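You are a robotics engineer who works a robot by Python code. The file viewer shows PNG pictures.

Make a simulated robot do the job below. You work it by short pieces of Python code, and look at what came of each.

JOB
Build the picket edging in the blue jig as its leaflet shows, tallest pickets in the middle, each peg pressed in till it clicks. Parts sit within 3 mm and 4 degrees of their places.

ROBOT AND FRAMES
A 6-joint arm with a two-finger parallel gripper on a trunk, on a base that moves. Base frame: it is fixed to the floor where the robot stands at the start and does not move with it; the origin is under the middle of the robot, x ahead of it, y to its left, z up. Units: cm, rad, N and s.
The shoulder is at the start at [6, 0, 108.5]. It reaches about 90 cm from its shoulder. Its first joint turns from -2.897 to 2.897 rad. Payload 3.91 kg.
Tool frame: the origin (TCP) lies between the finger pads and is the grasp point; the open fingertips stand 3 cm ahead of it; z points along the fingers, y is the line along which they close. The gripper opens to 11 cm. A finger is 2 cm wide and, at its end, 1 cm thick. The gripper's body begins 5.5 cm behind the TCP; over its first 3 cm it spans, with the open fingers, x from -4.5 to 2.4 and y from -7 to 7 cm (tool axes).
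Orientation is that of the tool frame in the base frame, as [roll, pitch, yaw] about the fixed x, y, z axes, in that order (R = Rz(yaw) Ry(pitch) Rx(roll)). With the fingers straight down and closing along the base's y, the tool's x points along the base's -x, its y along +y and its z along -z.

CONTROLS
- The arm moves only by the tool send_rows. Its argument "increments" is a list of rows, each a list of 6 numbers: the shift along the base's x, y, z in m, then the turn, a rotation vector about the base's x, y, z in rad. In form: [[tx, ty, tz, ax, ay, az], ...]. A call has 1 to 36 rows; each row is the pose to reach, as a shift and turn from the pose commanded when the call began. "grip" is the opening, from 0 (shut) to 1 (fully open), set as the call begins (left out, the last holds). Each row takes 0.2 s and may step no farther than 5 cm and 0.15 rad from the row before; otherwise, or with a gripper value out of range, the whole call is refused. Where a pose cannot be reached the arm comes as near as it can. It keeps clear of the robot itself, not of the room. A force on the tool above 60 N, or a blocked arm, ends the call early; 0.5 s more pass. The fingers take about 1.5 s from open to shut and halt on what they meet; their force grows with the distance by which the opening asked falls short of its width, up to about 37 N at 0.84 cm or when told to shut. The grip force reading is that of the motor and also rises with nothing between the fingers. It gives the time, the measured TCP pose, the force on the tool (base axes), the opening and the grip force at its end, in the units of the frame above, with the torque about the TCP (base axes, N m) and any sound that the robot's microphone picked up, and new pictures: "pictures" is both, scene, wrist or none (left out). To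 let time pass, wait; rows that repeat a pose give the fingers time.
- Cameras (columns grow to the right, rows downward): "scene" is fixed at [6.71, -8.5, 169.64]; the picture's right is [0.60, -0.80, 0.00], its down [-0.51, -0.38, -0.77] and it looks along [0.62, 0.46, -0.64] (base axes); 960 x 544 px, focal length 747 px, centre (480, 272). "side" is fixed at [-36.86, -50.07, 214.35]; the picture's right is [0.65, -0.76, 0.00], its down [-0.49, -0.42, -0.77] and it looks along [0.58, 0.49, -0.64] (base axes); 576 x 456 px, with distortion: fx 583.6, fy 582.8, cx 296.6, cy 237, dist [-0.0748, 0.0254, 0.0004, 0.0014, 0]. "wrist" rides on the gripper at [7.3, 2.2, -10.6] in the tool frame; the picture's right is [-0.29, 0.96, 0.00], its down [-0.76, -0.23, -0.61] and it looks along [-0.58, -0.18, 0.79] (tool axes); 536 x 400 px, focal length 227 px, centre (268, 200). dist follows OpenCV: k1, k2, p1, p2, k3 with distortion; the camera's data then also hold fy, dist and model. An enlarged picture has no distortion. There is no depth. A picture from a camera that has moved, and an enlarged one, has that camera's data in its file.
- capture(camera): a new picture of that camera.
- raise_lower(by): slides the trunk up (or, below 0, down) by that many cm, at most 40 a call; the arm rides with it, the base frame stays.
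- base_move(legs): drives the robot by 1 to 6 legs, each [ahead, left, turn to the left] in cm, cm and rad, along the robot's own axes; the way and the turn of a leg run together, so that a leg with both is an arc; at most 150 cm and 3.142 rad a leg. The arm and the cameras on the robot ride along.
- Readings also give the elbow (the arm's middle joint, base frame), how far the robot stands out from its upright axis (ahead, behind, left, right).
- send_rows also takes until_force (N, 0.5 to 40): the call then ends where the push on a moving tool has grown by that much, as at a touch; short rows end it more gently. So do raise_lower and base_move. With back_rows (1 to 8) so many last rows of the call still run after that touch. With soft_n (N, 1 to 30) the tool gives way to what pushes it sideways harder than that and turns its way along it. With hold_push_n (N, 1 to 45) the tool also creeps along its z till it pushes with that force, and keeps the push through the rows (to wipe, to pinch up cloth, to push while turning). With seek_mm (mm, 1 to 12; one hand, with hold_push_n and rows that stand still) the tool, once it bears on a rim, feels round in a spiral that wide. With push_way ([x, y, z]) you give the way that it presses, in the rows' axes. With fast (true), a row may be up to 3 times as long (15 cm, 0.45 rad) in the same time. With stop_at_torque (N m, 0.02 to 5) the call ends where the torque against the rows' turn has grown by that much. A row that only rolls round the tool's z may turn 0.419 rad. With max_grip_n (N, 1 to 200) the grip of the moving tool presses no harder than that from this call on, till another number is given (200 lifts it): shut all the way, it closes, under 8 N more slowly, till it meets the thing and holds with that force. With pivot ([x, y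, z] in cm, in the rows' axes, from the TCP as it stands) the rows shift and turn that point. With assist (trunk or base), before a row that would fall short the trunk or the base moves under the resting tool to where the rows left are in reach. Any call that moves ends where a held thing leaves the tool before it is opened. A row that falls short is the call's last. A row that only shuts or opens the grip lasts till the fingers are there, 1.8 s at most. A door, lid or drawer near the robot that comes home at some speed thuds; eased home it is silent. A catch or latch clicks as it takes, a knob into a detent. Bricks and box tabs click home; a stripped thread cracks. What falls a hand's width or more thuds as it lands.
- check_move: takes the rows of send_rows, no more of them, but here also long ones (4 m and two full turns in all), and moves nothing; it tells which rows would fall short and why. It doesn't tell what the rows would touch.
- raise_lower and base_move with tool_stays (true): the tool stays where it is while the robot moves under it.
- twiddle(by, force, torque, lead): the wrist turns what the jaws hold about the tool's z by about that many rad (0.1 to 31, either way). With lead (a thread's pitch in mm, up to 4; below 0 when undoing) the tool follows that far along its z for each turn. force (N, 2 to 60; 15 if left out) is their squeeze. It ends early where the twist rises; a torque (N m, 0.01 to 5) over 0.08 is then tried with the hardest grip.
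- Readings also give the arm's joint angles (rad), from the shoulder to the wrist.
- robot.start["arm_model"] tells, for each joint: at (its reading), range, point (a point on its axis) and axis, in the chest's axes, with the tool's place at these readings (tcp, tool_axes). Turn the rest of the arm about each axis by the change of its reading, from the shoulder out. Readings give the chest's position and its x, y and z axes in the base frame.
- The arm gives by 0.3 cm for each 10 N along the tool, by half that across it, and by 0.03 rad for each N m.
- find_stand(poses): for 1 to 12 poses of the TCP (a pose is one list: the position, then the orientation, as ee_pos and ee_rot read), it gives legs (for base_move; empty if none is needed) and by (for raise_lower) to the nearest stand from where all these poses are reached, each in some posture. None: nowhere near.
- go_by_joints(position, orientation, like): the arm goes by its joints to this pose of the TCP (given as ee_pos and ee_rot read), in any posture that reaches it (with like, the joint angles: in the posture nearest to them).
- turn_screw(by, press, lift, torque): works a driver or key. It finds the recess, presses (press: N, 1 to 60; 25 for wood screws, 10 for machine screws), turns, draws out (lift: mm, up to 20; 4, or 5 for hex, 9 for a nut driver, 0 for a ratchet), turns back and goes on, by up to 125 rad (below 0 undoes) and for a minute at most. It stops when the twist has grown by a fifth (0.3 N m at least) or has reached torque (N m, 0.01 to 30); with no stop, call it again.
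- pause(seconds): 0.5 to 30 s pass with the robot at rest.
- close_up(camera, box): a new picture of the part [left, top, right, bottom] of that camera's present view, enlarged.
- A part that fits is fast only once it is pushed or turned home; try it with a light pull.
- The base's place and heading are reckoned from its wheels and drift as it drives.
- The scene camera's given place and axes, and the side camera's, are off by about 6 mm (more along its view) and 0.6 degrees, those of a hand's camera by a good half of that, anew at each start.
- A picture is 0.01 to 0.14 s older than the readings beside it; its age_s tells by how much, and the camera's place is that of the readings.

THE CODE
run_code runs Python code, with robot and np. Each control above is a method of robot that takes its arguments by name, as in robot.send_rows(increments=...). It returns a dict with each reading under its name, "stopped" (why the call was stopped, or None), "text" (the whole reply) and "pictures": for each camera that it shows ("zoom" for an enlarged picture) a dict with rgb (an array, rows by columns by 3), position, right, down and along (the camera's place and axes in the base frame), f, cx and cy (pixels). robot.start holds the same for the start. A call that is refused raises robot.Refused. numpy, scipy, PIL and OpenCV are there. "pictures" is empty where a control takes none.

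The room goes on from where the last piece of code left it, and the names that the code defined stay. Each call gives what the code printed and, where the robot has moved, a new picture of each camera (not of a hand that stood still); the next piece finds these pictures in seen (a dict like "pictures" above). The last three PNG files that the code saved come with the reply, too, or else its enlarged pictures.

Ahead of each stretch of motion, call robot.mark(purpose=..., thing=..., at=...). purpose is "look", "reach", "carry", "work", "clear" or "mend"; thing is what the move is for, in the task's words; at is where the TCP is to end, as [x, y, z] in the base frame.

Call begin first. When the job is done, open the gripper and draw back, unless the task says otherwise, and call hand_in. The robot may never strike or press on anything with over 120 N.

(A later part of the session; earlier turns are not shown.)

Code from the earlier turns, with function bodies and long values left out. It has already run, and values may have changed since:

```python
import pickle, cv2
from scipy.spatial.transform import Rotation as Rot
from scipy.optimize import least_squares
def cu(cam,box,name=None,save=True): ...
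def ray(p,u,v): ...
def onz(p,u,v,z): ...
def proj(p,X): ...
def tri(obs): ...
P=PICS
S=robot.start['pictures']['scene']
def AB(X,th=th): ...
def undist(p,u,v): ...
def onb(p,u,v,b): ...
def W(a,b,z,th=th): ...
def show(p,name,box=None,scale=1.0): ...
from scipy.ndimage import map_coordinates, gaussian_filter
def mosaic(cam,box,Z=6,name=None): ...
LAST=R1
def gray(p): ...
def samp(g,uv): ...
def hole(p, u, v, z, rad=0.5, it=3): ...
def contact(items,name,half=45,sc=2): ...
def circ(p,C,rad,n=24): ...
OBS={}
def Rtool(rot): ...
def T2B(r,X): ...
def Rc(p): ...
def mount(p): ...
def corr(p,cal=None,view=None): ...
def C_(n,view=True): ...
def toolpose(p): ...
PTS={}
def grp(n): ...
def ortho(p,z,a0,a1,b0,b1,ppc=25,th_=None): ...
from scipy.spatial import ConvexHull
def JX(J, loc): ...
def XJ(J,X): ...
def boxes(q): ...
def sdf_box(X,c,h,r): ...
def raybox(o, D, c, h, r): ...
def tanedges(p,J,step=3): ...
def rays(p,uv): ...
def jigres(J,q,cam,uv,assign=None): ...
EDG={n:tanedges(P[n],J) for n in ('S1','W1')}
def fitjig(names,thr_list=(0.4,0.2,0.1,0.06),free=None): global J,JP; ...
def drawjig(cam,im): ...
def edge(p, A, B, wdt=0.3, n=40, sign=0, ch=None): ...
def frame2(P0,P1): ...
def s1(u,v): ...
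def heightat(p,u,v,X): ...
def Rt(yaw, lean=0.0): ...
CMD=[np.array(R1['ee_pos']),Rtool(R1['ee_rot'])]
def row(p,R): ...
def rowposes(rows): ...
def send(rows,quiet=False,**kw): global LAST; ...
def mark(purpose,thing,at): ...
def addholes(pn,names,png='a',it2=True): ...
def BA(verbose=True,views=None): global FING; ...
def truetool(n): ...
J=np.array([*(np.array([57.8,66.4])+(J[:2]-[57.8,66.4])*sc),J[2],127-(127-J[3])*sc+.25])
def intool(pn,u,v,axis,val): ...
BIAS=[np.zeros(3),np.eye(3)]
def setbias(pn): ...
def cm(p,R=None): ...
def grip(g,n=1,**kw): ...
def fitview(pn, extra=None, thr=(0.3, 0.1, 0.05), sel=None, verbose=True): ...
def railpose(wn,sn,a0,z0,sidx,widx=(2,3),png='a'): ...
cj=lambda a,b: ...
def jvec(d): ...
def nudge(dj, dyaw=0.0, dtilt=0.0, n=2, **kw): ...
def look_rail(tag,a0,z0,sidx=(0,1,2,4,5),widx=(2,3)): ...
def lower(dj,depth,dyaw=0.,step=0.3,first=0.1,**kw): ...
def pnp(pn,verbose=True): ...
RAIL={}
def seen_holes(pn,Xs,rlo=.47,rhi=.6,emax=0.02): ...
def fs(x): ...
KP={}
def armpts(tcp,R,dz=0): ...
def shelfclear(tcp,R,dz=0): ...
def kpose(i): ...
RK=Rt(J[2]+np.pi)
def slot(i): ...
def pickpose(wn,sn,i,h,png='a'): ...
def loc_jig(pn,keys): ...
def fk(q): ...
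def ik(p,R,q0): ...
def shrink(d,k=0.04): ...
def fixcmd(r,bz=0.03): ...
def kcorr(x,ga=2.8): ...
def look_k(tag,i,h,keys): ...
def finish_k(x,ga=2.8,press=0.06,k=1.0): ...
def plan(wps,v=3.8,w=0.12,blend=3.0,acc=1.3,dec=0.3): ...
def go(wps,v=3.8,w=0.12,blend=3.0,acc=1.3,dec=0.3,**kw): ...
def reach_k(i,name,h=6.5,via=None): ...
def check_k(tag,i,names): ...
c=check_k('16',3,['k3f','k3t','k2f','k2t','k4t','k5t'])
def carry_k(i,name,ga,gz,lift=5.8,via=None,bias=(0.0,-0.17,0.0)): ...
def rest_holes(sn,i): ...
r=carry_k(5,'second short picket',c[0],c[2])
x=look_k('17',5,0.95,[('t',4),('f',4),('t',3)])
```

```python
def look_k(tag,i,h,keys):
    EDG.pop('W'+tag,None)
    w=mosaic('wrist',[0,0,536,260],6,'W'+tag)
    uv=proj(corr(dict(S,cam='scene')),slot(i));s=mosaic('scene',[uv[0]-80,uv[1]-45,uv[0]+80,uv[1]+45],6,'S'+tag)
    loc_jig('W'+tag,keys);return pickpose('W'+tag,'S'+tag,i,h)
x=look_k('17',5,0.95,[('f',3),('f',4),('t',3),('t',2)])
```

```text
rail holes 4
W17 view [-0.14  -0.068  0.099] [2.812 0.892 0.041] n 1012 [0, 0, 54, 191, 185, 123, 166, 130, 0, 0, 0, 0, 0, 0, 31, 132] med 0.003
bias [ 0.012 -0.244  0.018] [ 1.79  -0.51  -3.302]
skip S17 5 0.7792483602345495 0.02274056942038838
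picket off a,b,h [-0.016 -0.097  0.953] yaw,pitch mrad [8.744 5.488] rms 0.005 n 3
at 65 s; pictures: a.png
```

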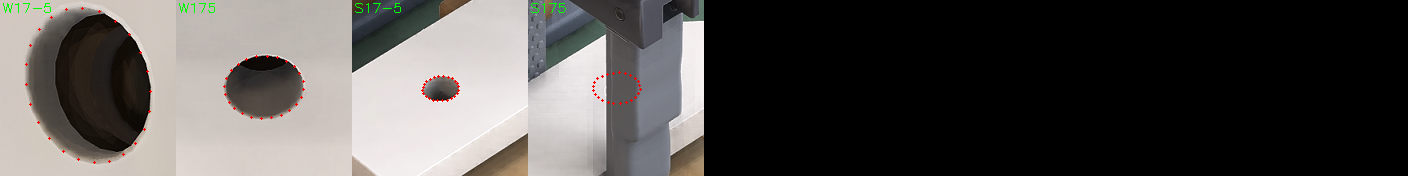

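```python
d,dy=kcorr(x)
r=lower(d,x[2]+0.06,dyaw=dy,until_force=4,step=0.25,first=0.03);fixcmd(r)
x=look_k('18',5,0,[('f',3),('f',4),('t',3),('t',2)])
```

```text
t 66.3 pos [76.23, 45.71, 93.86] err [ 0.11 -0.04  0.02] [-1.  2. -3.] F [-0.6, 0.6, 1.4] T [0.0, 0.11, -0.02] gap 4.89 36.9 | stopped: None {"joints allow a turn about the tool's z of": [3.142, -2.793]}
rail holes 3
W18 view [-0.009 -0.116  0.099] [ 1.134 -0.155 -1.002] n 972 [0, 0, 51, 206, 183, 119, 187, 78, 0, 0, 0, 0, 0, 0, 58, 90] med 0.0029
bias [ 0.036 -0.171  0.053] [ 0.844  2.136 -4.068]
skip S18 5 0.5965942243429648 0.028786460243578837
picket off a,b,h [-0.001  0.057 -0.01 ] yaw,pitch mrad [-0.968  0.954] rms 0.0036 n 3
at 66 s; pictures: scene, wrist, side, a.png
```

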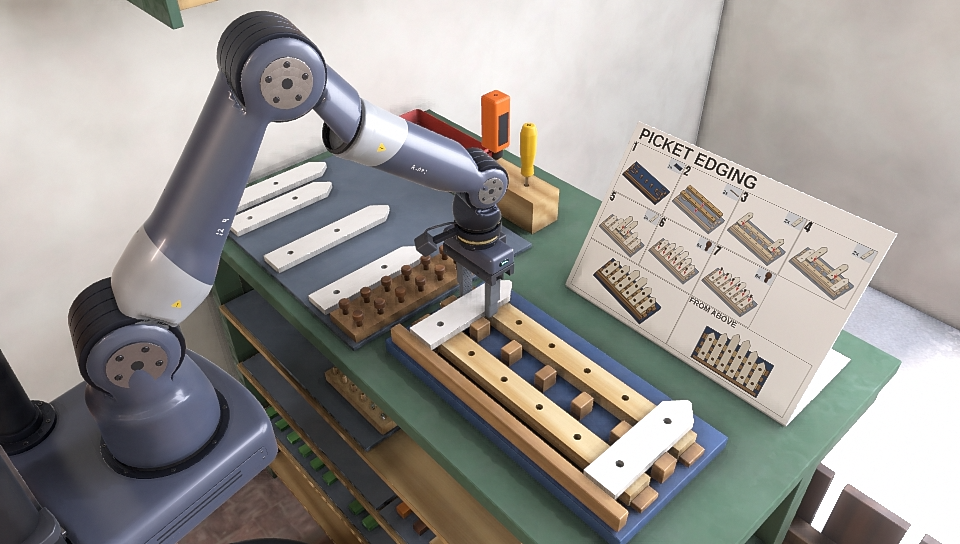

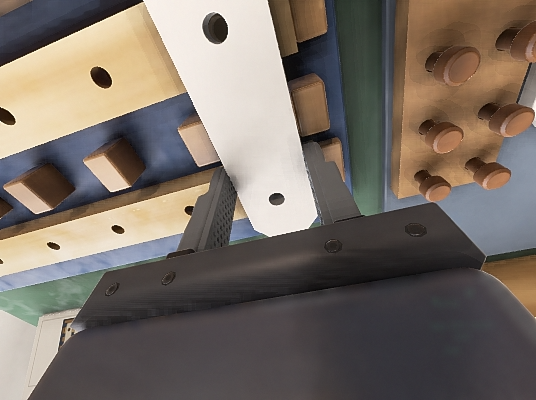

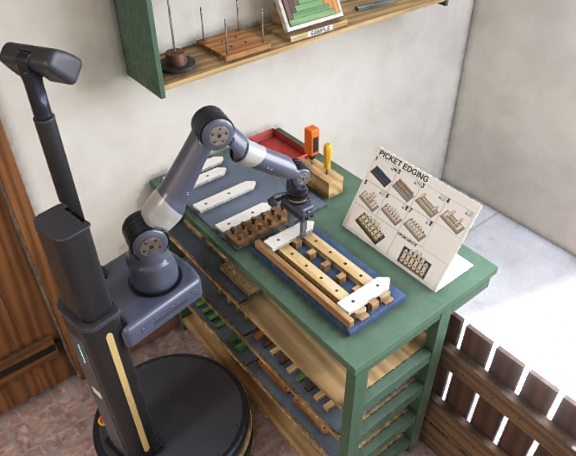

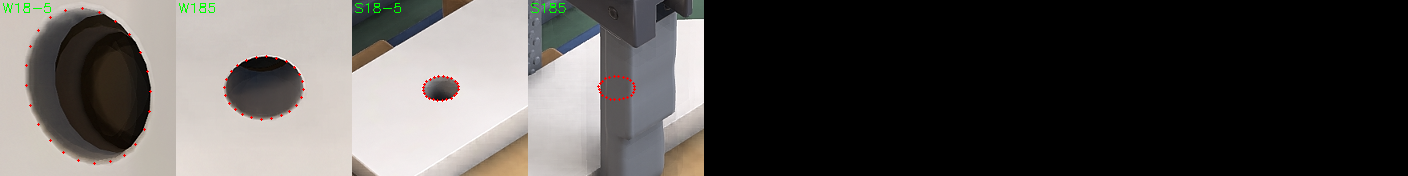

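```python
show(P['W17'],'a',[2300,0,3216,1250],1.0)
show(P['W11'],'b',[0,650,1150,1620],1.0)
show(P['S1'],'c',[820,720,1720,1350],1.5)
```

```text
at 66 s; pictures: a.png, b.png, c.png
```

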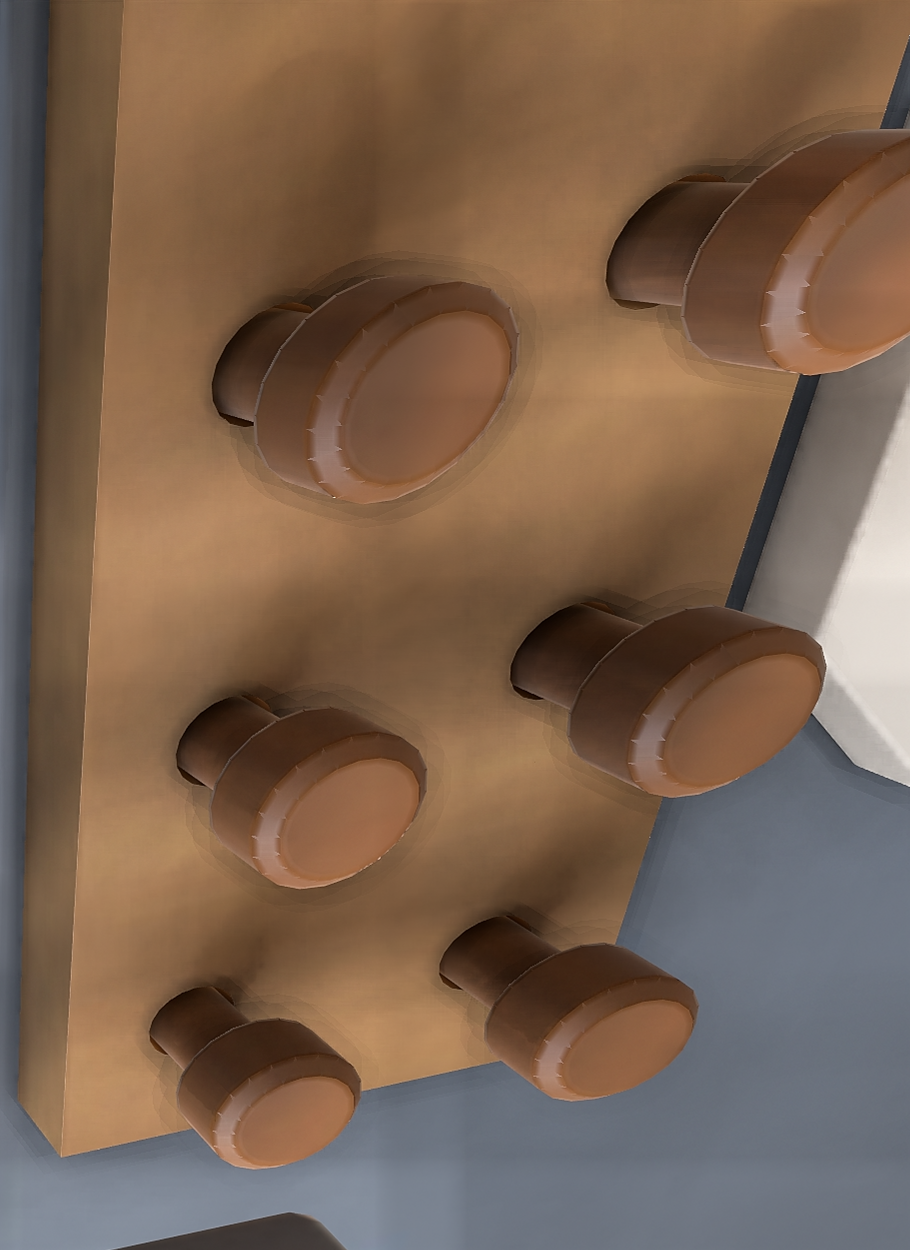

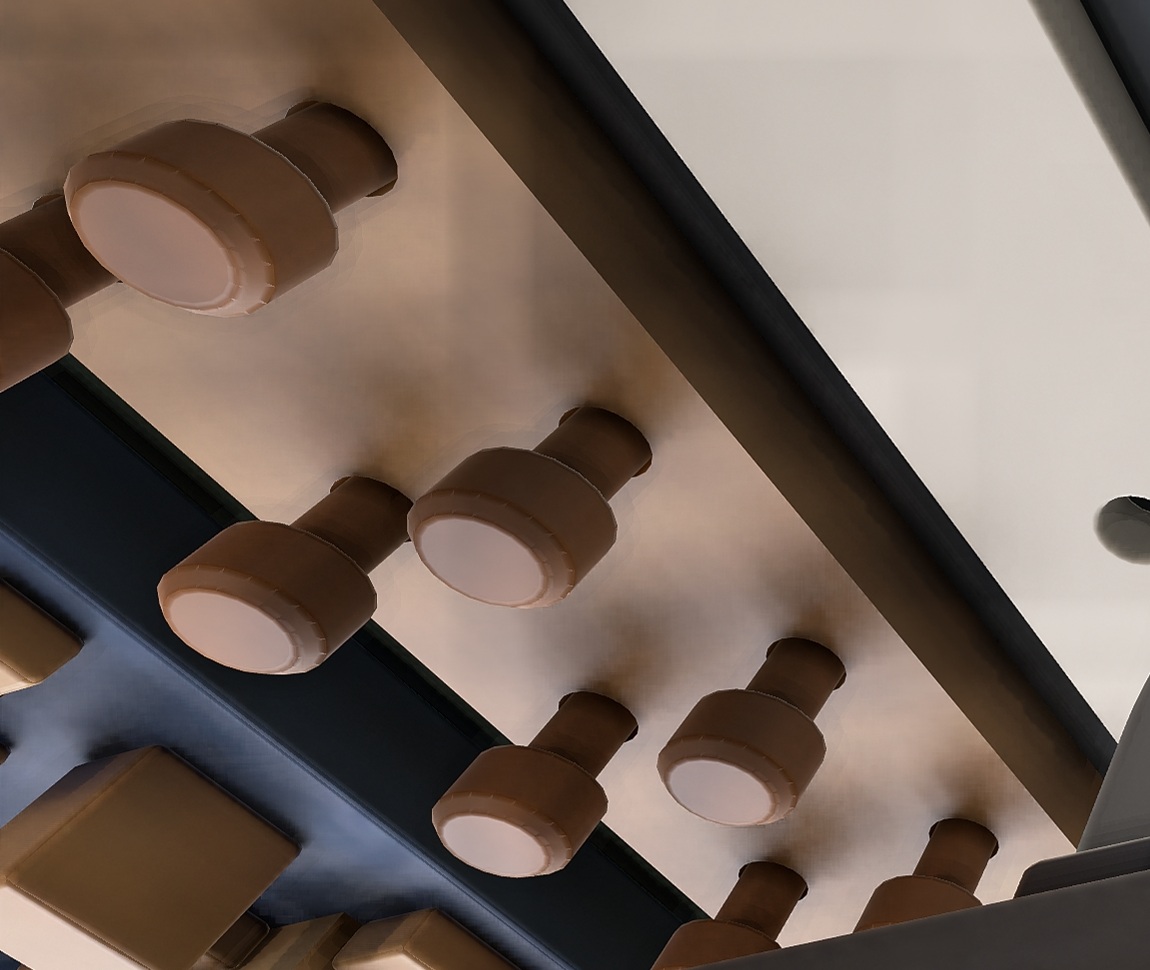

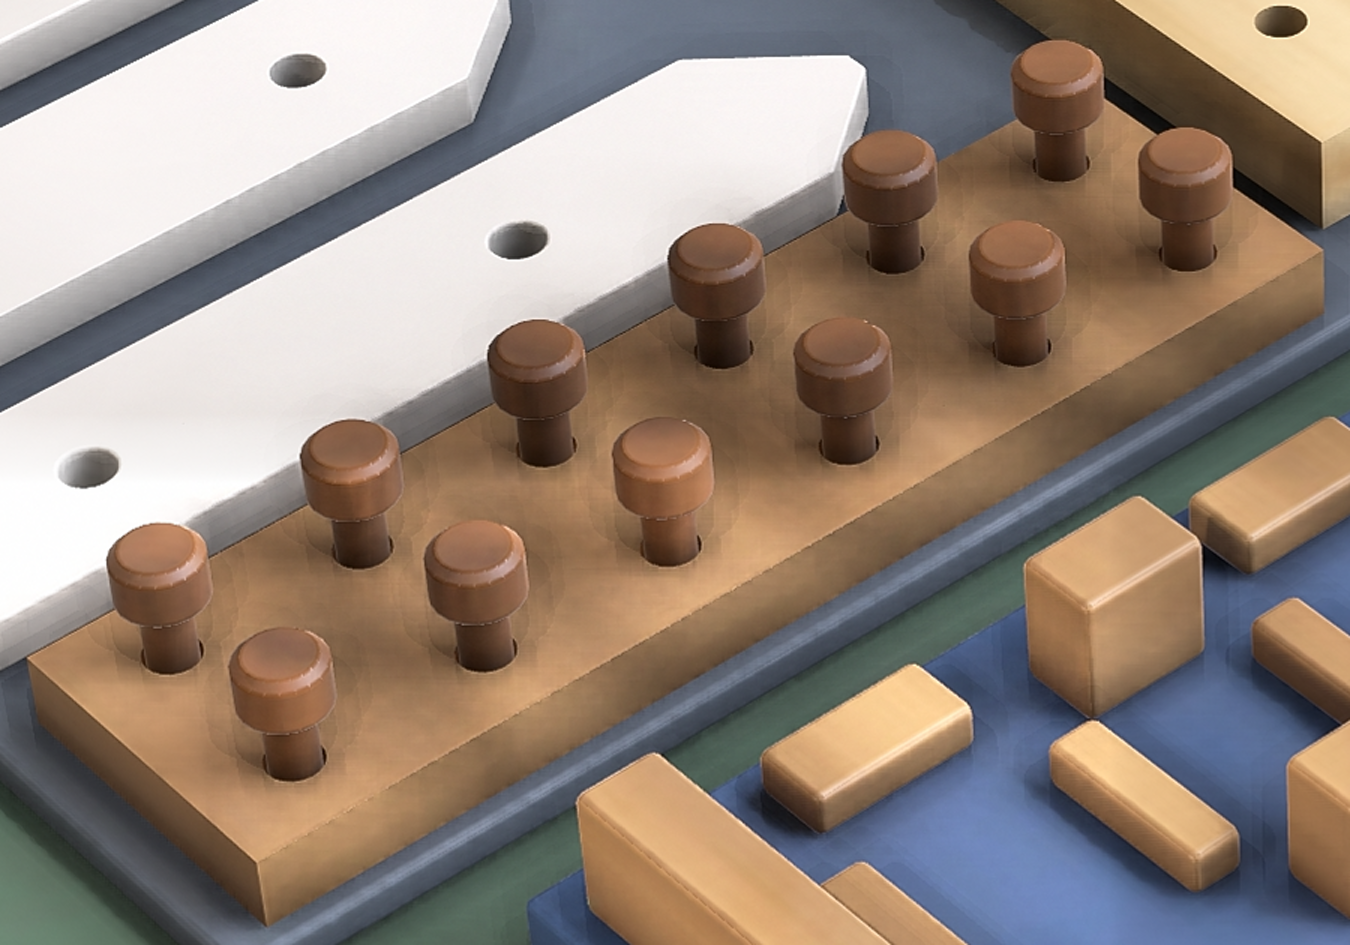

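```python
Sc=C_('S1');cS=lambda u,v:(820+u/1.5,720+v/1.5)
tops={('L',0):(158,547),('L',1):(350,443),('L',2):(536,343),('L',3):(715,246),('L',4):(889,152),('L',5):(1056,62),('R',0):(281,653),('R',1):(475,545),('R',2):(662,442),('R',3):(841,342),('R',4):(1016,245),('R',5):(1185,150)}
print(tri([(Sc,*cS(*tops['R',3])),(C_('W17'),2300+426,398)]),tri([(Sc,*cS(*tops['L',2])),(C_('W11'),152,650+243)]))
X,e=tri([(Sc,*cS(1324,251)),(C_('W17'),2300+62,1156)]);print('rack corner',X,AB(X),e);ZR=X[2]
print('rack left edge',[AB(onz(C_('W11'),u,650+v,ZR)) for u,v in [(374,0),(720,420),(1078,848)]],'k0 right',AB(KP[0][0]+2.9*KP[0][1]-2.5*KP[0][2]))
ZP=tri([(Sc,*cS(*tops['R',3])),(C_('W17'),2300+426,398)])[0][2]
PEG={k:onz(Sc,*cS(*v),ZP) for k,v in tops.items()}
AN=np.linspace(0,2*np.pi,64,endpoint=False);CS=np.stack([np.cos(AN),np.sin(AN),0*AN],1)
PD=dict(r=0.9,r2=0.7,ch=0.2,h=1.3)
def head_pts(X,q,ax=None):
    Pp=np.vstack([q['r2']*CS,q['r']*CS-[0,0,q['ch']],q['r']*CS-[0,0,q['h']]])
    return X+(Pp if ax is None else Pp@ax.T)
def chans(p):
    if 'c' not in p: p['c']=[gaussian_filter(p['rgb'][...,i].astype(np.float32),0.7) for i in range(3)]
    return p['c']
def sil_edges(cam,pts3,rng_cm,nn=48,minc=2.0):
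    uv=proj(cam,pts3);sc=cam['f']/((pts3.mean(0)-cam['position'])@cam['along'])
    H=uv[ConvexHull(uv).vertices];H=np.vstack([H,H[:1]]);L=np.concatenate([[0],np.cumsum(np.linalg.norm(np.diff(H,axis=0),axis=1))])
    s=np.linspace(0,L[-1],nn,endpoint=False);Pq=np.stack([np.interp(s,L,H[:,k]) for k in (0,1)],1)
    T=np.roll(Pq,-1,0)-np.roll(Pq,1,0);T/=np.linalg.norm(T,axis=1)[:,None];N=np.stack([T[:,1],-T[:,0]],1)
    o=np.linspace(-rng_cm,rng_cm,61)*sc;U=Pq[:,None]+o[None,:,None]*N[:,None]
    h,w_=cam['rgb'].shape[:2];ok=(U[...,0].min(1)>2)&(U[...,1].min(1)>2)&(U[...,0].max(1)<w_-2)&(U[...,1].max(1)<h-2)
    I=np.stack([np.log(8+samp(c,U)) for c in cam['c']],-1);d=np.linalg.norm(np.gradient(gaussian_filter(I,(0,1,0)),axis=1),axis=-1)/(o[1]-o[0])
    j=d[:,2:-2].argmax(1)+2;ok&=d[np.arange(nn),j]>0.01*minc
    return U[np.arange(nn),j][ok],sc
def sil_res(cam,pts3,E,sc):
    eq=ConvexHull(proj(cam,pts3)).equations;return (E@eq[:,:2].T+eq[:,2]).max(1)/sc
VW={'S1':list(PEG),'W1':list(PEG),'W11':[('L',2),('L',3),('L',4),('R',3),('R',4)],'W17':[('R',3),('R',4),('R',5),('L',4),('L',5)],'W18':[('R',3),('R',4),('R',5),('L',4),('L',5)]}
for n in VW: chans(P[n])
cams={n:C_(n) for n in VW};keys=list(PEG)
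for rng in (0.2,0.1,0.06):
    data=[(n,k,*sil_edges(cams[n],head_pts(PEG[k],PD),rng)) for n in VW for k in VW[n]]
    def f(x):
        q=dict(zip(PD,x[1:5]));return np.concatenate([sil_res(cams[n],head_pts(np.array([*x[5+2*keys.index(k):7+2*keys.index(k)],x[0]]),q),E,sc) for n,k,E,sc in data if len(E)])
    res=least_squares(f,np.concatenate([[ZP],list(PD.values())]+[PEG[k][:2] for k in keys]),loss='cauchy',f_scale=0.015,max_nfev=20)
    x_=res.x;ZP=x_[0];PD=dict(zip(PD,x_[1:5]));PEG={k:np.array([*x_[5+2*i:7+2*i],ZP]) for i,k in enumerate(keys)};print(rng,ZP,PD,np.median(abs(res.fun)))
for k in keys: print(k,PEG[k],AB(PEG[k]))
im=P['W17']['rgb'].copy();cam=cams['W17']
for k in VW['W17']:
    for q in proj(cam,np.vstack([head_pts(PEG[k],PD),PEG[k]*[1,1,0]+[0,0,ZR]+0.5*CS,PEG[k]-[0,0,PD['h']]+0.5*CS])): cv2.circle(im,tuple(int(t) for t in q),1,(0,255,0),-1)
show(im,'a',[2300,100,3216,1250])
```

```text
(array([75.639, 57.366, 90.901]), [0.015, 0.015]) (array([69.64 , 61.546, 91.364]), [1.927, 1.927])
rack corner [85.593 53.771 88.315] [73.761 69.116 88.315] [0.004, 0.004]
rack left edge [array([53.658, 76.107, 88.315]), array([59.24 , 76.117, 88.315]), array([68.277, 76.22 , 88.315])] k0 right [60.575 77.782 87.973]
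0.2 90.92944478094445 {'r': np.float64(0.8893324830390112), 'r2': np.float64(0.7052335427573073), 'ch': np.float64(0.18734277217450473), 'h': np.float64(1.078199507962102)} 0.011860472891326258
0.1 90.93098768479369 {'r': np.float64(0.8881350834183834), 'r2': np.float64(0.7007617039685444), 'ch': np.float64(0.18975648564456132), 'h': np.float64(1.08640892581544)} 0.012379165620888692
0.06 90.93186916377732 {'r': np.float64(0.8873972562160695), 'r2': np.float64(0.6987094997169767), 'ch': np.float64(0.1890923742901877), 'h': np.float64(1.0869525734133403)} 0.012809847473369086
('L', 0) [63.96  63.389 90.932] [50.689 74.428 90.932]
('L', 1) [68.086 62.607 90.932] [54.889 74.448 90.932]
('L', 2) [72.213 61.838 90.932] [59.087 74.481 90.932]
('L', 3) [76.342 61.061 90.932] [63.288 74.506 90.932]
('L', 4) [80.479 60.29  90.932] [67.496 74.539 90.932]
('L', 5) [84.61  59.506 90.932] [71.701 74.557 90.932]
('R', 0) [63.251 59.658 90.932] [50.706 70.63  90.932]
('R', 1) [67.384 58.878 90.932] [54.911 70.654 90.932]
('R', 2) [71.508 58.097 90.932] [59.109 70.674 90.932]
('R', 3) [75.627 57.328 90.932] [63.299 70.705 90.932]
('R', 4) [79.767 56.547 90.932] [67.512 70.729 90.932]
('R', 5) [83.897 55.769 90.932] [71.714 70.753 90.932]
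at 66 s; pictures: a.png
```

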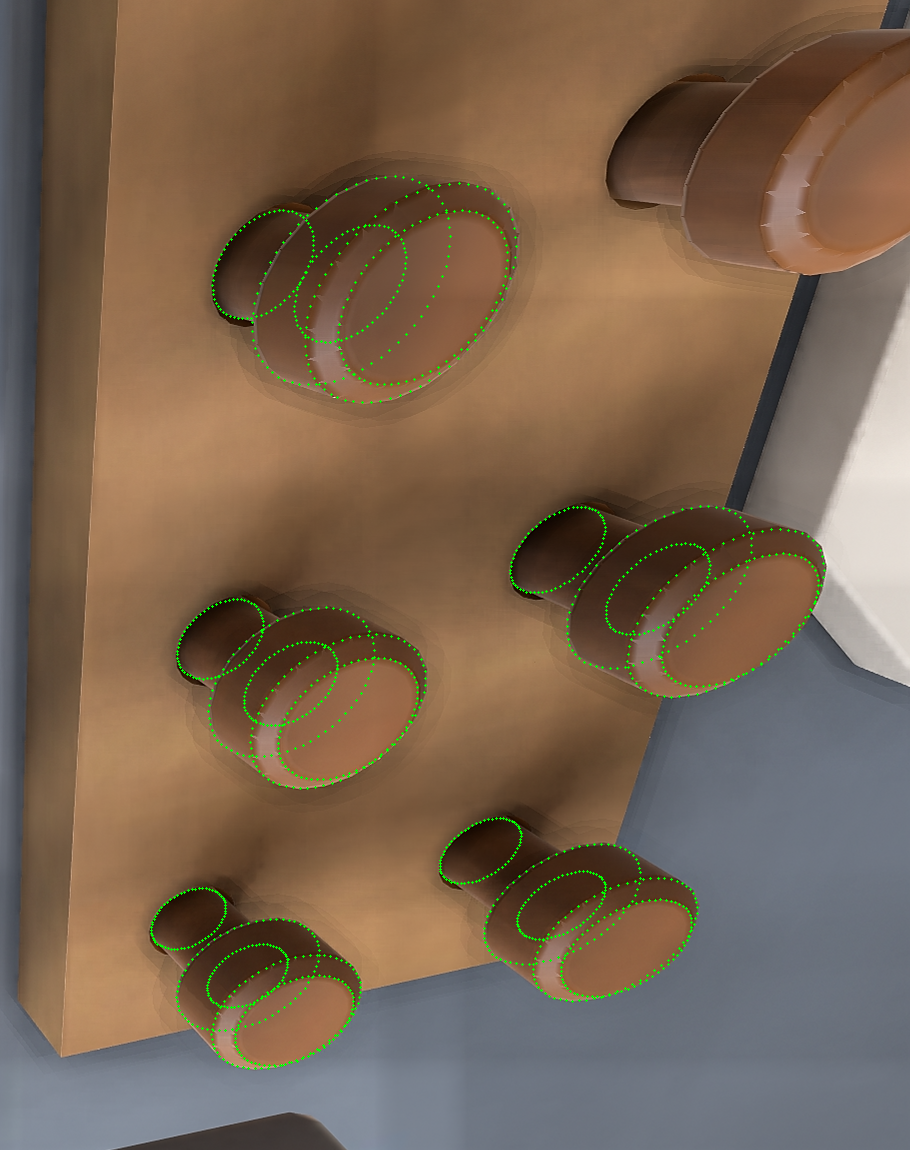

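```python
mark('clear','second short picket',CMD[0]+[0,0,4])
r=grip(5.62/11)
g,Rk=kpose(0);mark('reach','medium picket',g)
BIAS[0]=np.array([0.0,-0.12,0.0]);BIAS[1]=Rot.from_rotvec([-.001,-.002,.000]).as_matrix()
up=CMD[0].copy();up[2]=97.4
r=go([(up,None),cm([g[0],g[1],97.4],Rk),cm(g+[0,0,1.75])],blend=[(2.0,4),(4,2.6)])
c=check_k('19',0,['k0f','k0t','k2t'])
s=mosaic('scene',[380,280,540,370],6,'S19');print('slot5 rest',rest_holes('S19',5))
show(P['W19'],'a',scale=0.45)
```

```text
t 66.9 pos [76.26, 45.6, 93.76] err [ 0.14 -0.15 -0.08] [-3.  4. -2.] F [0.0, 0.3, -1.2] T [0.01, 0.02, 0.04] gap 5.58 0.1 | stopped: None {'mean force': [0.19, -0.07, 0.7], "joints allow a turn about the tool's z of": [3.142, -2.793]}
t 69.9 pos [74.7, 67.49, 91.83] err [-0.07  0.12 -0.01] [-3.  2. -1.] F [-0.4, -0.7, 0.2] T [-0.01, -0.01, -0.05] gap 5.58 0.0 | stopped: None {"joints allow a turn about the tool's z of": [2.618, -3.142]}
W19 ['k0f', 'k0t', 'k2t'] view [-0.252  0.015 -0.038] [ 0.56   0.167 -0.243] rms mm 0.018
bias [-0.151 -0.09  -0.005] [-1.538  0.572 -2.409]
picket in tool [ 2.737 -0.004  3.871] [-1.     0.002 -0.002]
slot5 rest [array([-0.116,  0.039]), array([-0.028,  0.041])]
at 70 s; pictures: scene, wrist, side, a.png
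```

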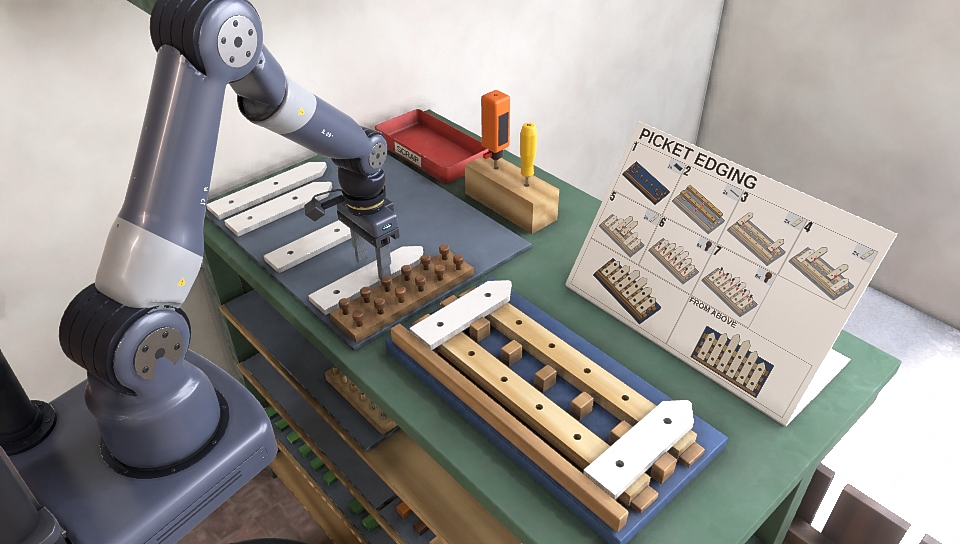

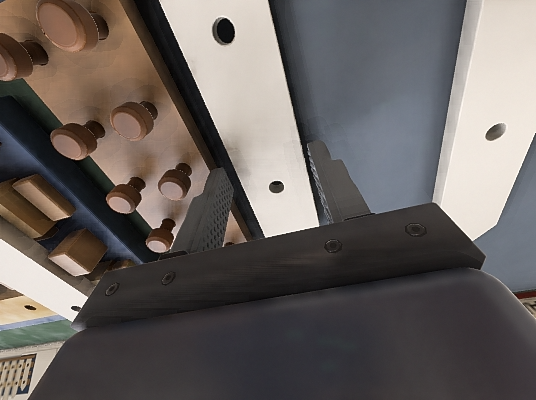

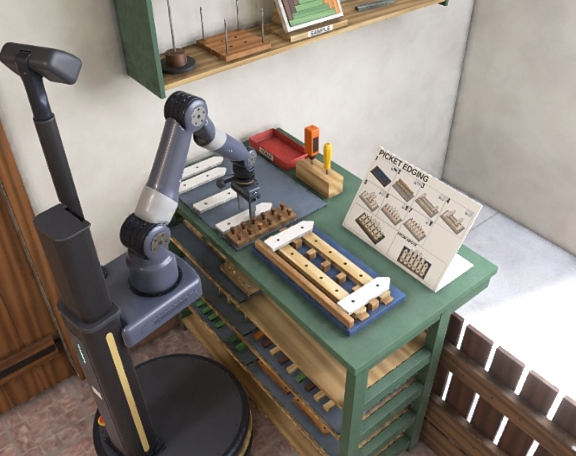

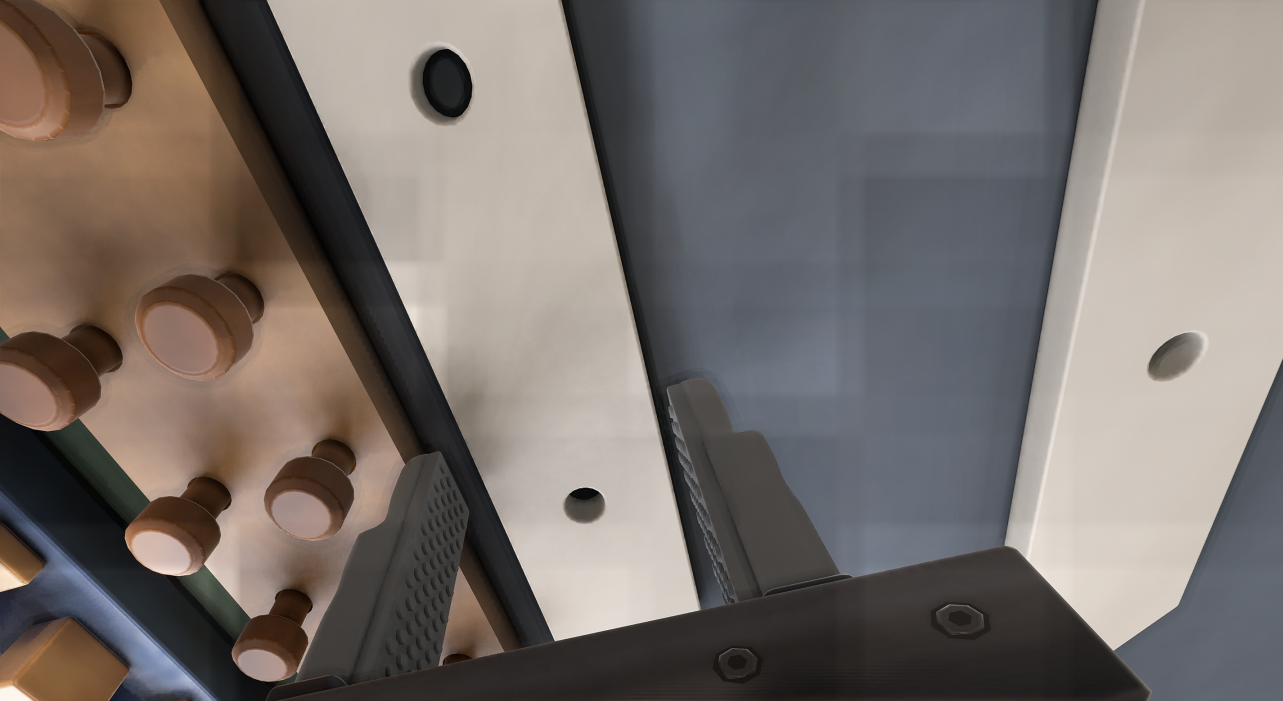

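```python
r=go([(CMD[0]+jvec([0.1,0,-1.75]),None)],acc=0.7,v=0.8)
assert np.linalg.norm(r['contact_force'])<3
c=check_k('20',0,['k0f','k0t','k2t'])
r=grip(0.0);assert 4.7<r['finger_gap']<5.2
def carry_k(i,name,ga,gz,lift=6.0,via=None,bias=(0.03,-0.17,0.0)):
    tg=slot(i)+jvec([ga,0,gz]);mark('carry',name,tg)
    up=CMD[0]+[0,0,lift]
    BIAS[0]=np.array(bias);BIAS[1]=Rot.from_rotvec([-.001,0,-.004]).as_matrix()
    wps=([(up,None)] if via is None else via)+[cm(tg+[0,0,4.4],RK),cm(tg+[0,0,0.95])]
    return go(wps,blend=[(3.2,4.0)]*(len(wps)-2)+[(4.0,1.9)])
r=carry_k(1,'medium picket',c[0],c[2])
x=look_k('21',1,0.95,[('t',2),('t',3)])
```

```text
t 71.4 pos [74.9, 67.32, 89.95] err [ 0.04 -0.03 -0.14] [-3.  2. -1.] F [-0.5, 0.3, 0.3] T [0.01, 0.01, 0.02] gap 5.58 0.0 | stopped: None {"joints allow a turn about the tool's z of": [2.618, -3.142]}
W20 ['k0f', 'k0t', 'k2t'] view [-0.067  0.088  0.096] [ 1.801 -0.657  0.329] rms mm 0.025
bias [ 0.003 -0.096 -0.097] [-1.81  -0.067 -1.991]
picket in tool [ 2.995 -0.028  2.028] [-1.     0.002 -0.002]
t 72.4 pos [74.88, 67.3, 89.98] err [ 0.02 -0.05 -0.11] [-1.  2. -1.] F [-1.2, 0.6, 1.5] T [-0.02, 0.17, 0.04] gap 4.91 36.6 | stopped: None {'mean force': [-0.01, 0.17, 0.24], "joints allow a turn about the tool's z of": [2.618, -3.142]}
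t 76.9 pos [71.12, 18.1, 94.62] err [ 0.01 -0.06 -0.09] [-2. -2.  2.] F [0.0, -0.5, -1.5] T [-0.02, -0.04, 0.02] gap 4.91 36.7 | stopped: None {"joints allow a turn about the tool's z of": [3.665, -2.269]}
rail holes 2
W21 view [-0.041 -0.077  0.1  ] [ 0.569 -0.319  1.239] n 588 [22, 0, 62, 354, 90, 0, 0, 0, 39, 21] med 0.0037
bias [ 0.047 -0.174 -0.106] [-1.544 -1.146  1.985]
picket off a,b,h [ 0.093 -0.036  0.815] yaw,pitch mrad [7.225 3.027] rms 0.0081 n 4
at 77 s; pictures: scene, wrist, side, a.png
```

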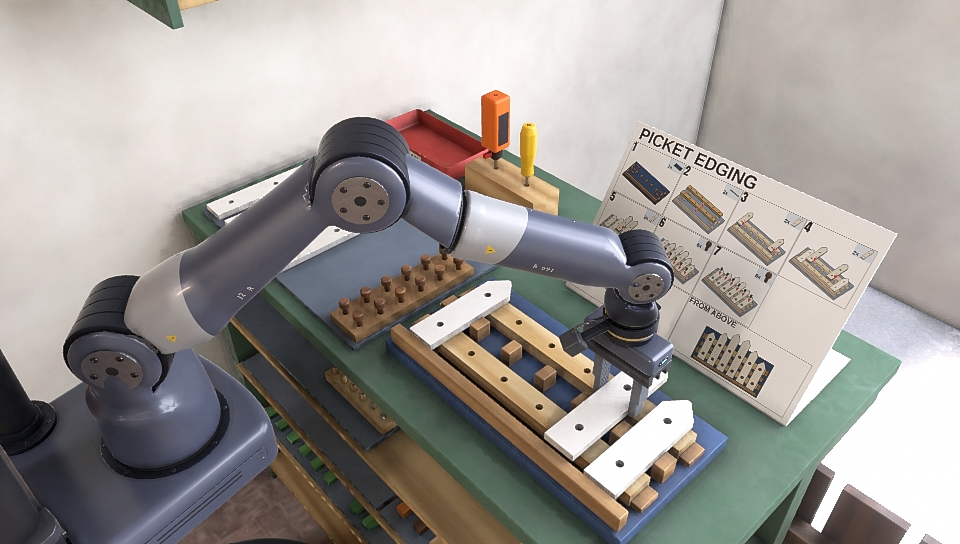

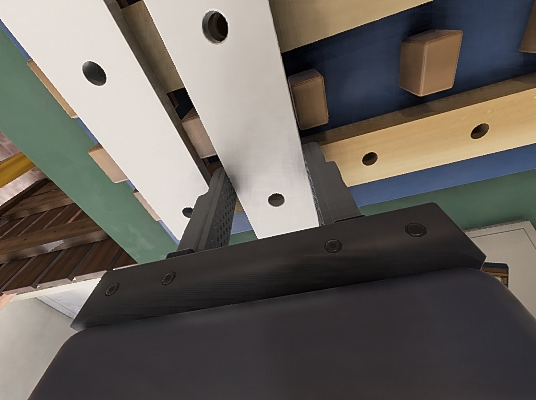

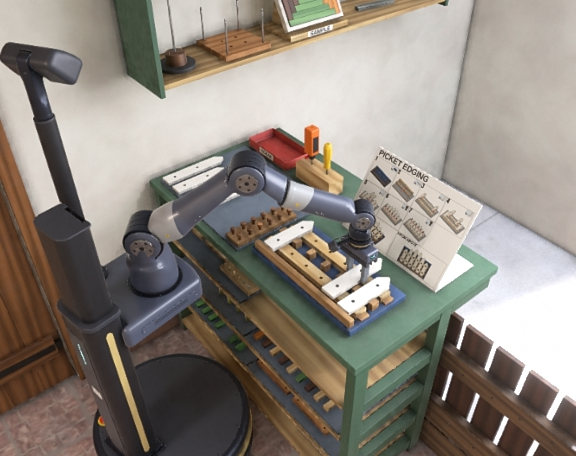

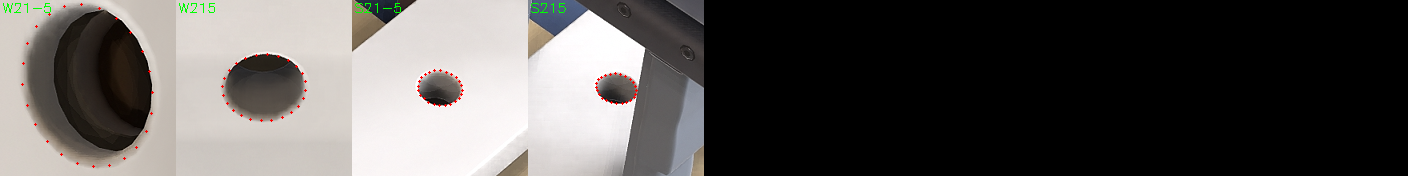

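```python
def shrink(d,k=0.09): return np.sign(d)*max(abs(d)-k,abs(d)*0.2)
d,dy=kcorr(x);print(d,dy)
r=lower(d,x[2]+0.05,dyaw=dy*0.7,until_force=4,step=0.25,first=0.03);fixcmd(r)
x=look_k('22',1,0,[('t',2),('t',3)])
```

```text
[np.float64(-0.018660810288332243), np.float64(0.006137086586853095)] -0.0072251620662102545
t 78.3 pos [71.15, 18.3, 93.85] err [0.05 0.13 0.  ] [ 0. -2. -2.] F [-0.3, -0.2, -0.3] T [0.03, 0.0, 0.01] gap 4.91 36.7 | stopped: None {"joints allow a turn about the tool's z of": [3.665, -2.269]}
rail holes 2
W22 view [-0.072 -0.104 -0.027] [-0.488  0.535 -0.304] n 441 [14, 0, 86, 254, 63, 0, 0, 0, 11, 13] med 0.0047
bias [-0.076 -0.048 -0.   ] [-0.792 -0.875 -1.616]
picket off a,b,h [-0.075  0.097  0.062] yaw,pitch mrad [-1.493  2.572] rms 0.0079 n 4
at 78 s; pictures: scene, wrist, side, a.png
```

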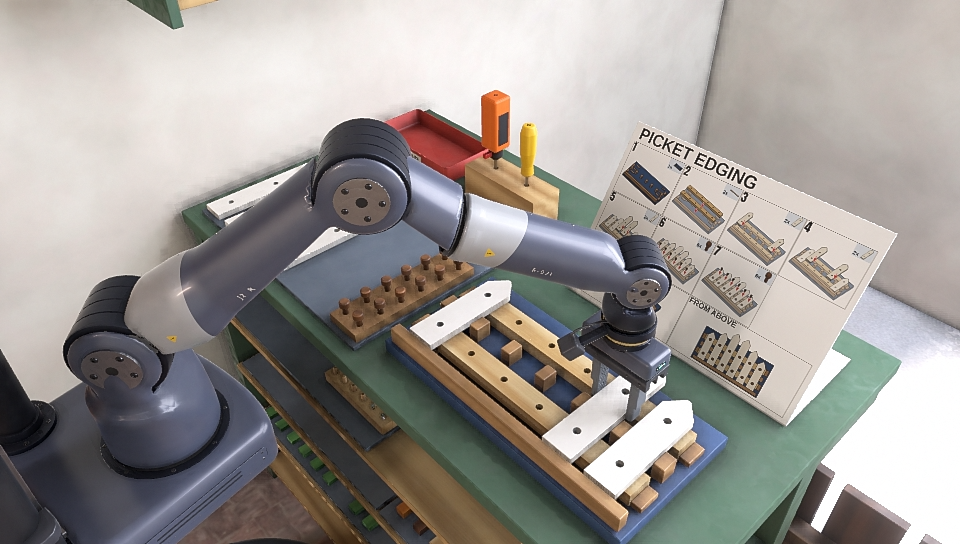

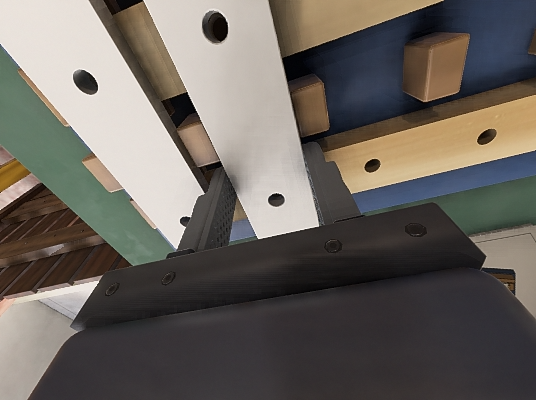

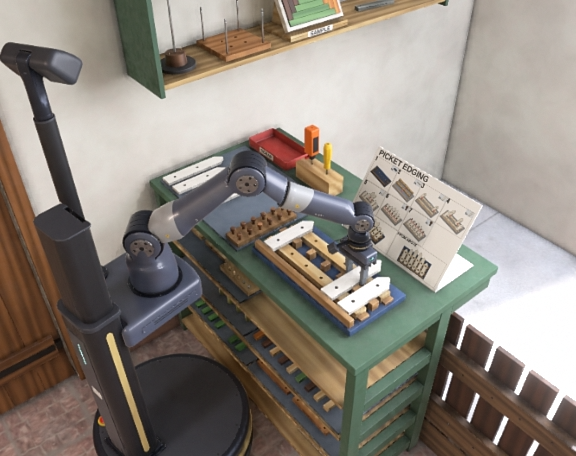

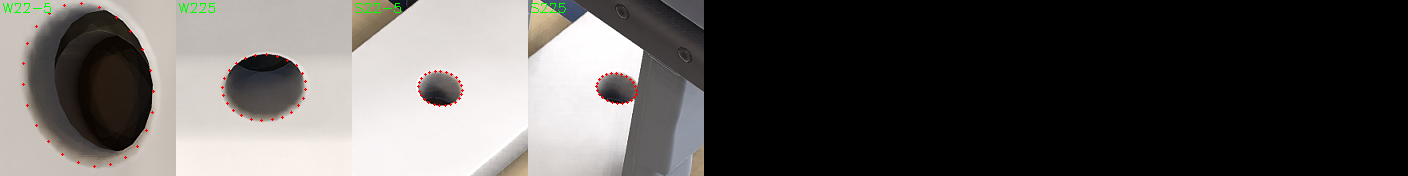

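```python
def finish_k(x,ga=2.8,press=0.08,k=0.85,ky=0.5):
    dy=-x[3]*ky if abs(x[3])>0.005 else 0.
    d=np.array([-x[0]*k,(-x[1]+0.01)*k+dy*ga,0]);rv=[0,0,dy]
    return send([[*(jvec(d)/100),*rv],[*(jvec(d+[0,0,-x[2]-press])/100),*rv]])
r=finish_k(x)
x=look_k('23',1,0,[('t',2),('t',3)])
```

```text
t 79.0 pos [71.18, 18.1, 93.66] err [ 0.03  0.01 -0.05] [-0.  2. -1.] F [0.5, 1.5, 0.6] T [0.03, 0.08, -0.04] gap 4.91 37.0 | stopped: None {"joints allow a turn about the tool's z of": [3.665, -2.269]}
rail holes 2
W23 view [-0.032 -0.089  0.144] [-0.593  0.038  2.032] n 585 [17, 0, 114, 404, 24, 0, 0, 0, 11, 15] med 0.0032
bias [ 0.019 -0.107  0.089] [-0.281  0.342 -1.405]
picket off a,b,h [ 0.087 -0.017  0.006] yaw,pitch mrad [-1.508  3.549] rms 0.009 n 4
at 79 s; pictures: scene, wrist, side, a.png
```

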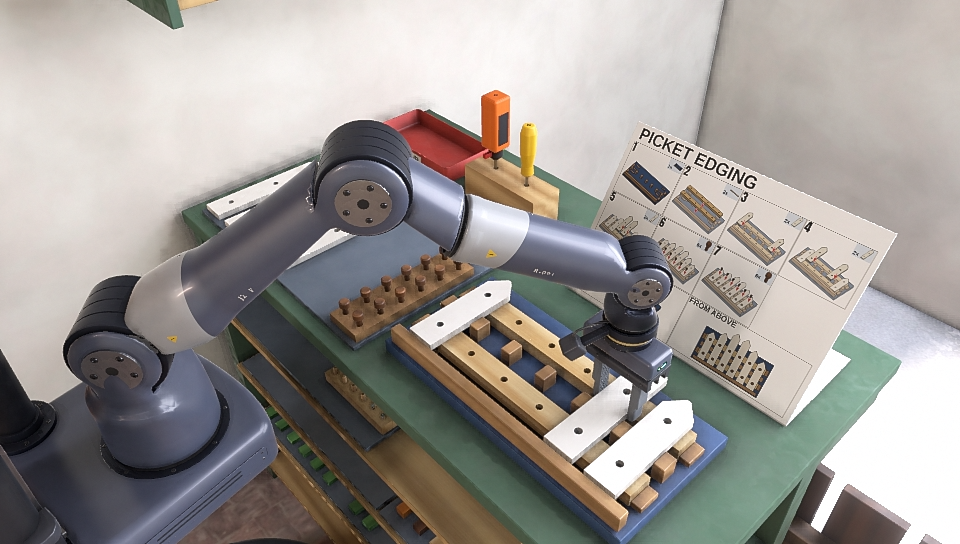

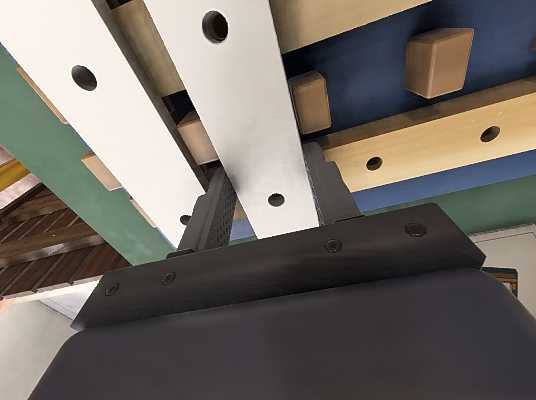

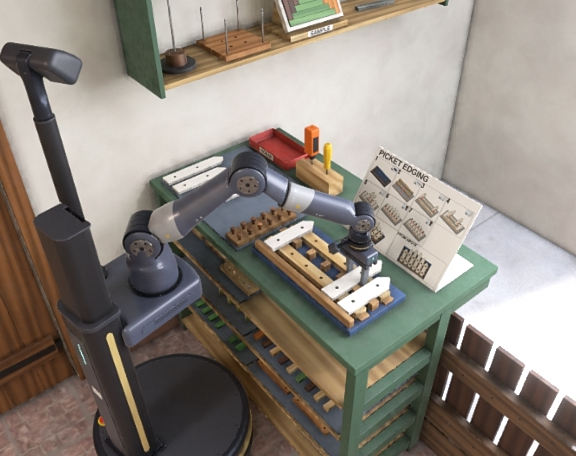

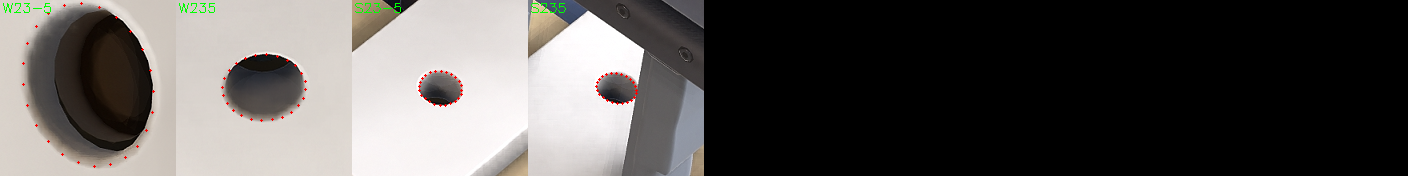

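```python
sc_=robot.capture(camera='scene')['pictures']['scene'];sc_['cam']='scene';cam=corr(sc_);im=cv2.resize(sc_['rgb'],None,fx=1.5,fy=1.5)
o,R=truetool('W23');S_,E,Wp=armpts(o,R);print(E,LAST['elbow'])
for s,rad in [(0,7.5)]+[(s,4.8) for s in np.linspace(0.1,0.9,5)]+[(1,5.5)]:
    X=E+(Wp-E)*s;uv=proj(cam,X)*1.5;cv2.circle(im,tuple(int(t) for t in uv),int(1.5*rad*cam['f']/((X-cam['position'])@cam['along'])),(255,0,0),1)
show(im,'a')
for i in (4,5):
    g,Rk=kpose(i)
    for dz in (0,-5):
        print(i,dz,[[shelfclear(g+jvec([0,-db,h]),Rk,dz) for db in (0,4,8,12,16,22)] for h in (3,4.5)])
```

```text
[ 51.282  41.095 128.709] [51.1, 41.2, 128.67]
4 0 [[2.1, 3.4, 5.4, 7.7, 10.3, 14.5], [1.5, 3.0, 5.0, 7.4, 10.0, 14.2]]
4 -5 [[3.9, 4.9, 6.6, 8.8, 11.2, 15.2], [3.3, 4.4, 6.1, 8.3, 10.8, 14.9]]
5 0 [[2.2, 1.7, 2.2, 3.7, 5.8, 9.4], [1.5, 1.0, 1.7, 3.3, 5.4, 9.1]]
5 -5 [[4.6, 3.8, 4.0, 5.2, 6.9, 10.3], [4.0, 3.1, 3.4, 4.6, 6.4, 10.0]]
at 79 s; pictures: a.png
```

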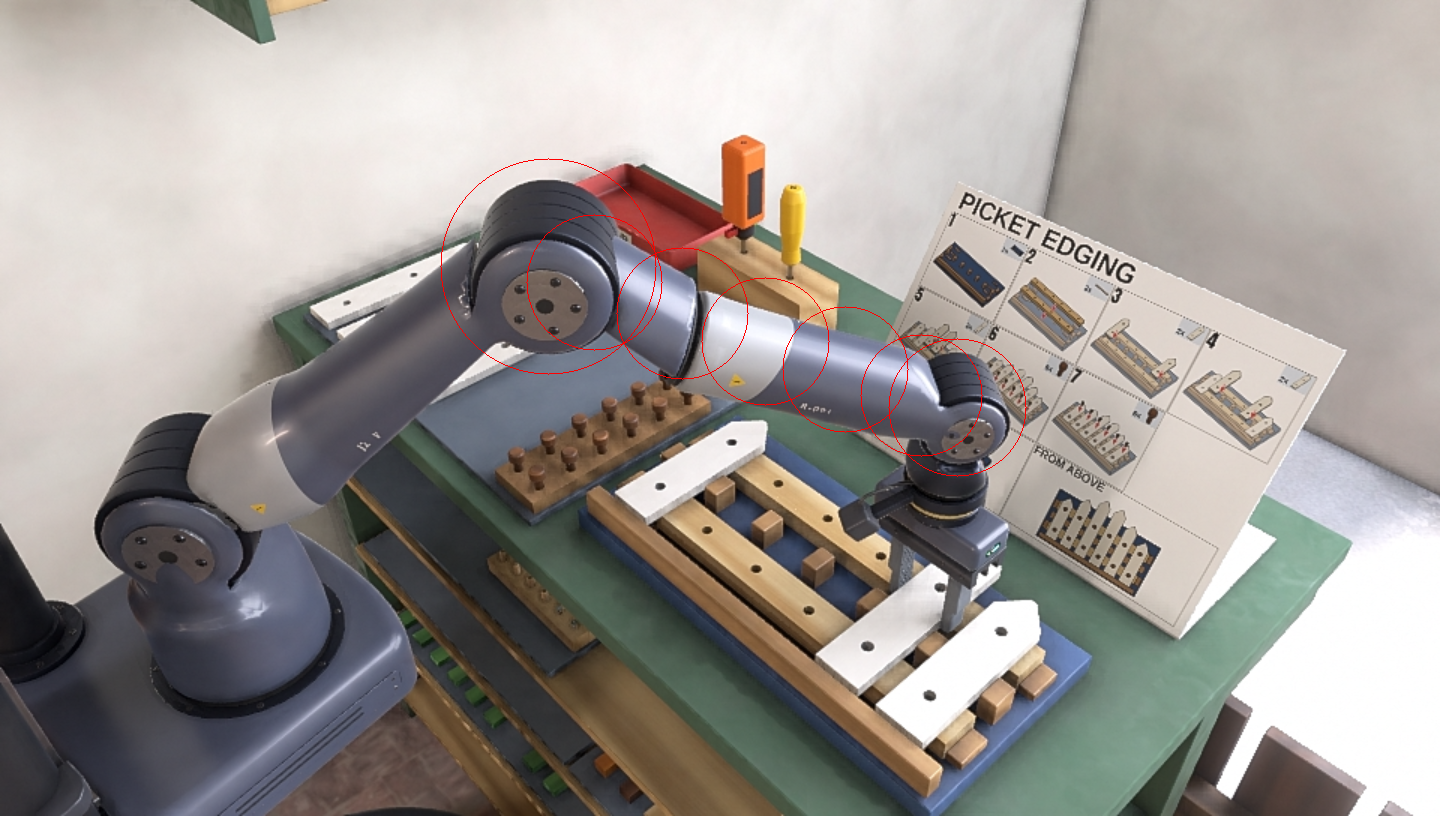

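```python
def reach_k(i,name,h=3.8,op=6.2):
    g,Rk=kpose(i);mark('reach',name,g)
    BIAS[0]=np.array([-0.05,-0.08,-0.02]);BIAS[1]=Rot.from_rotvec([-.002,-.001,.0]).as_matrix()
    up=CMD[0].copy();up[2]=97.3
    return go([(up,None),(W(61.5,76,96.3),None),cm(g+[0,0,h],Rk),cm(g)],blend=[(2.0,5),(8,8),(3,h-2.2)],grip=op/11)
mark('clear','medium picket',CMD[0]+[0,0,4])
r=grip(5.9/11)
r=reach_k(4,'second medium picket',op=5.9)
c=check_k('24',4,['k4f','k4t','k5t','k2t','k2f'])
s=mosaic('scene',[520,360,720,490],6,'S24');print('rest',rest_holes('S24',0),rest_holes('S24',1))
p=cu('side',[110,50,260,170],'a')
```

```text
t 79.5 pos [71.16, 18.1, 93.63] err [ 0.01  0.01 -0.08] [ 0.  4. -1.] F [0.7, 0.2, 0.1] T [0.03, -0.03, 0.0] gap 5.87 0.2 | stopped: None {'mean force': [0.17, 0.07, 0.51], "joints allow a turn about the tool's z of": [3.665, -2.269]}
t 86.1 pos [80.29, 96.25, 90.08] err [-0.02 -0.16 -0.04] [-2.  3. -1.] F [-0.3, -0.8, -0.2] T [0.02, -0.01, 0.03] gap 5.87 0.1 | stopped: None {"joints allow a turn about the tool's z of": [2.094, -3.665]}
W24 ['k4f', 'k4t', 'k5t', 'k2t'] view [-0.147 -0.14   0.03 ] [ 0.154 -0.071  0.979] rms mm 0.028
bias [-0.099 -0.164 -0.042] [-2.17   1.38  -1.709]
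picket in tool [2.863 0.088 2.104] [-1.     0.002 -0.002]
rest [array([-0.016, -0.03 ]), array([-0.013,  0.041])] [array([ 0.024, -0.034]), array([ 0.042, -0.072])]
at 86 s; pictures: scene, wrist, side, a.png
```

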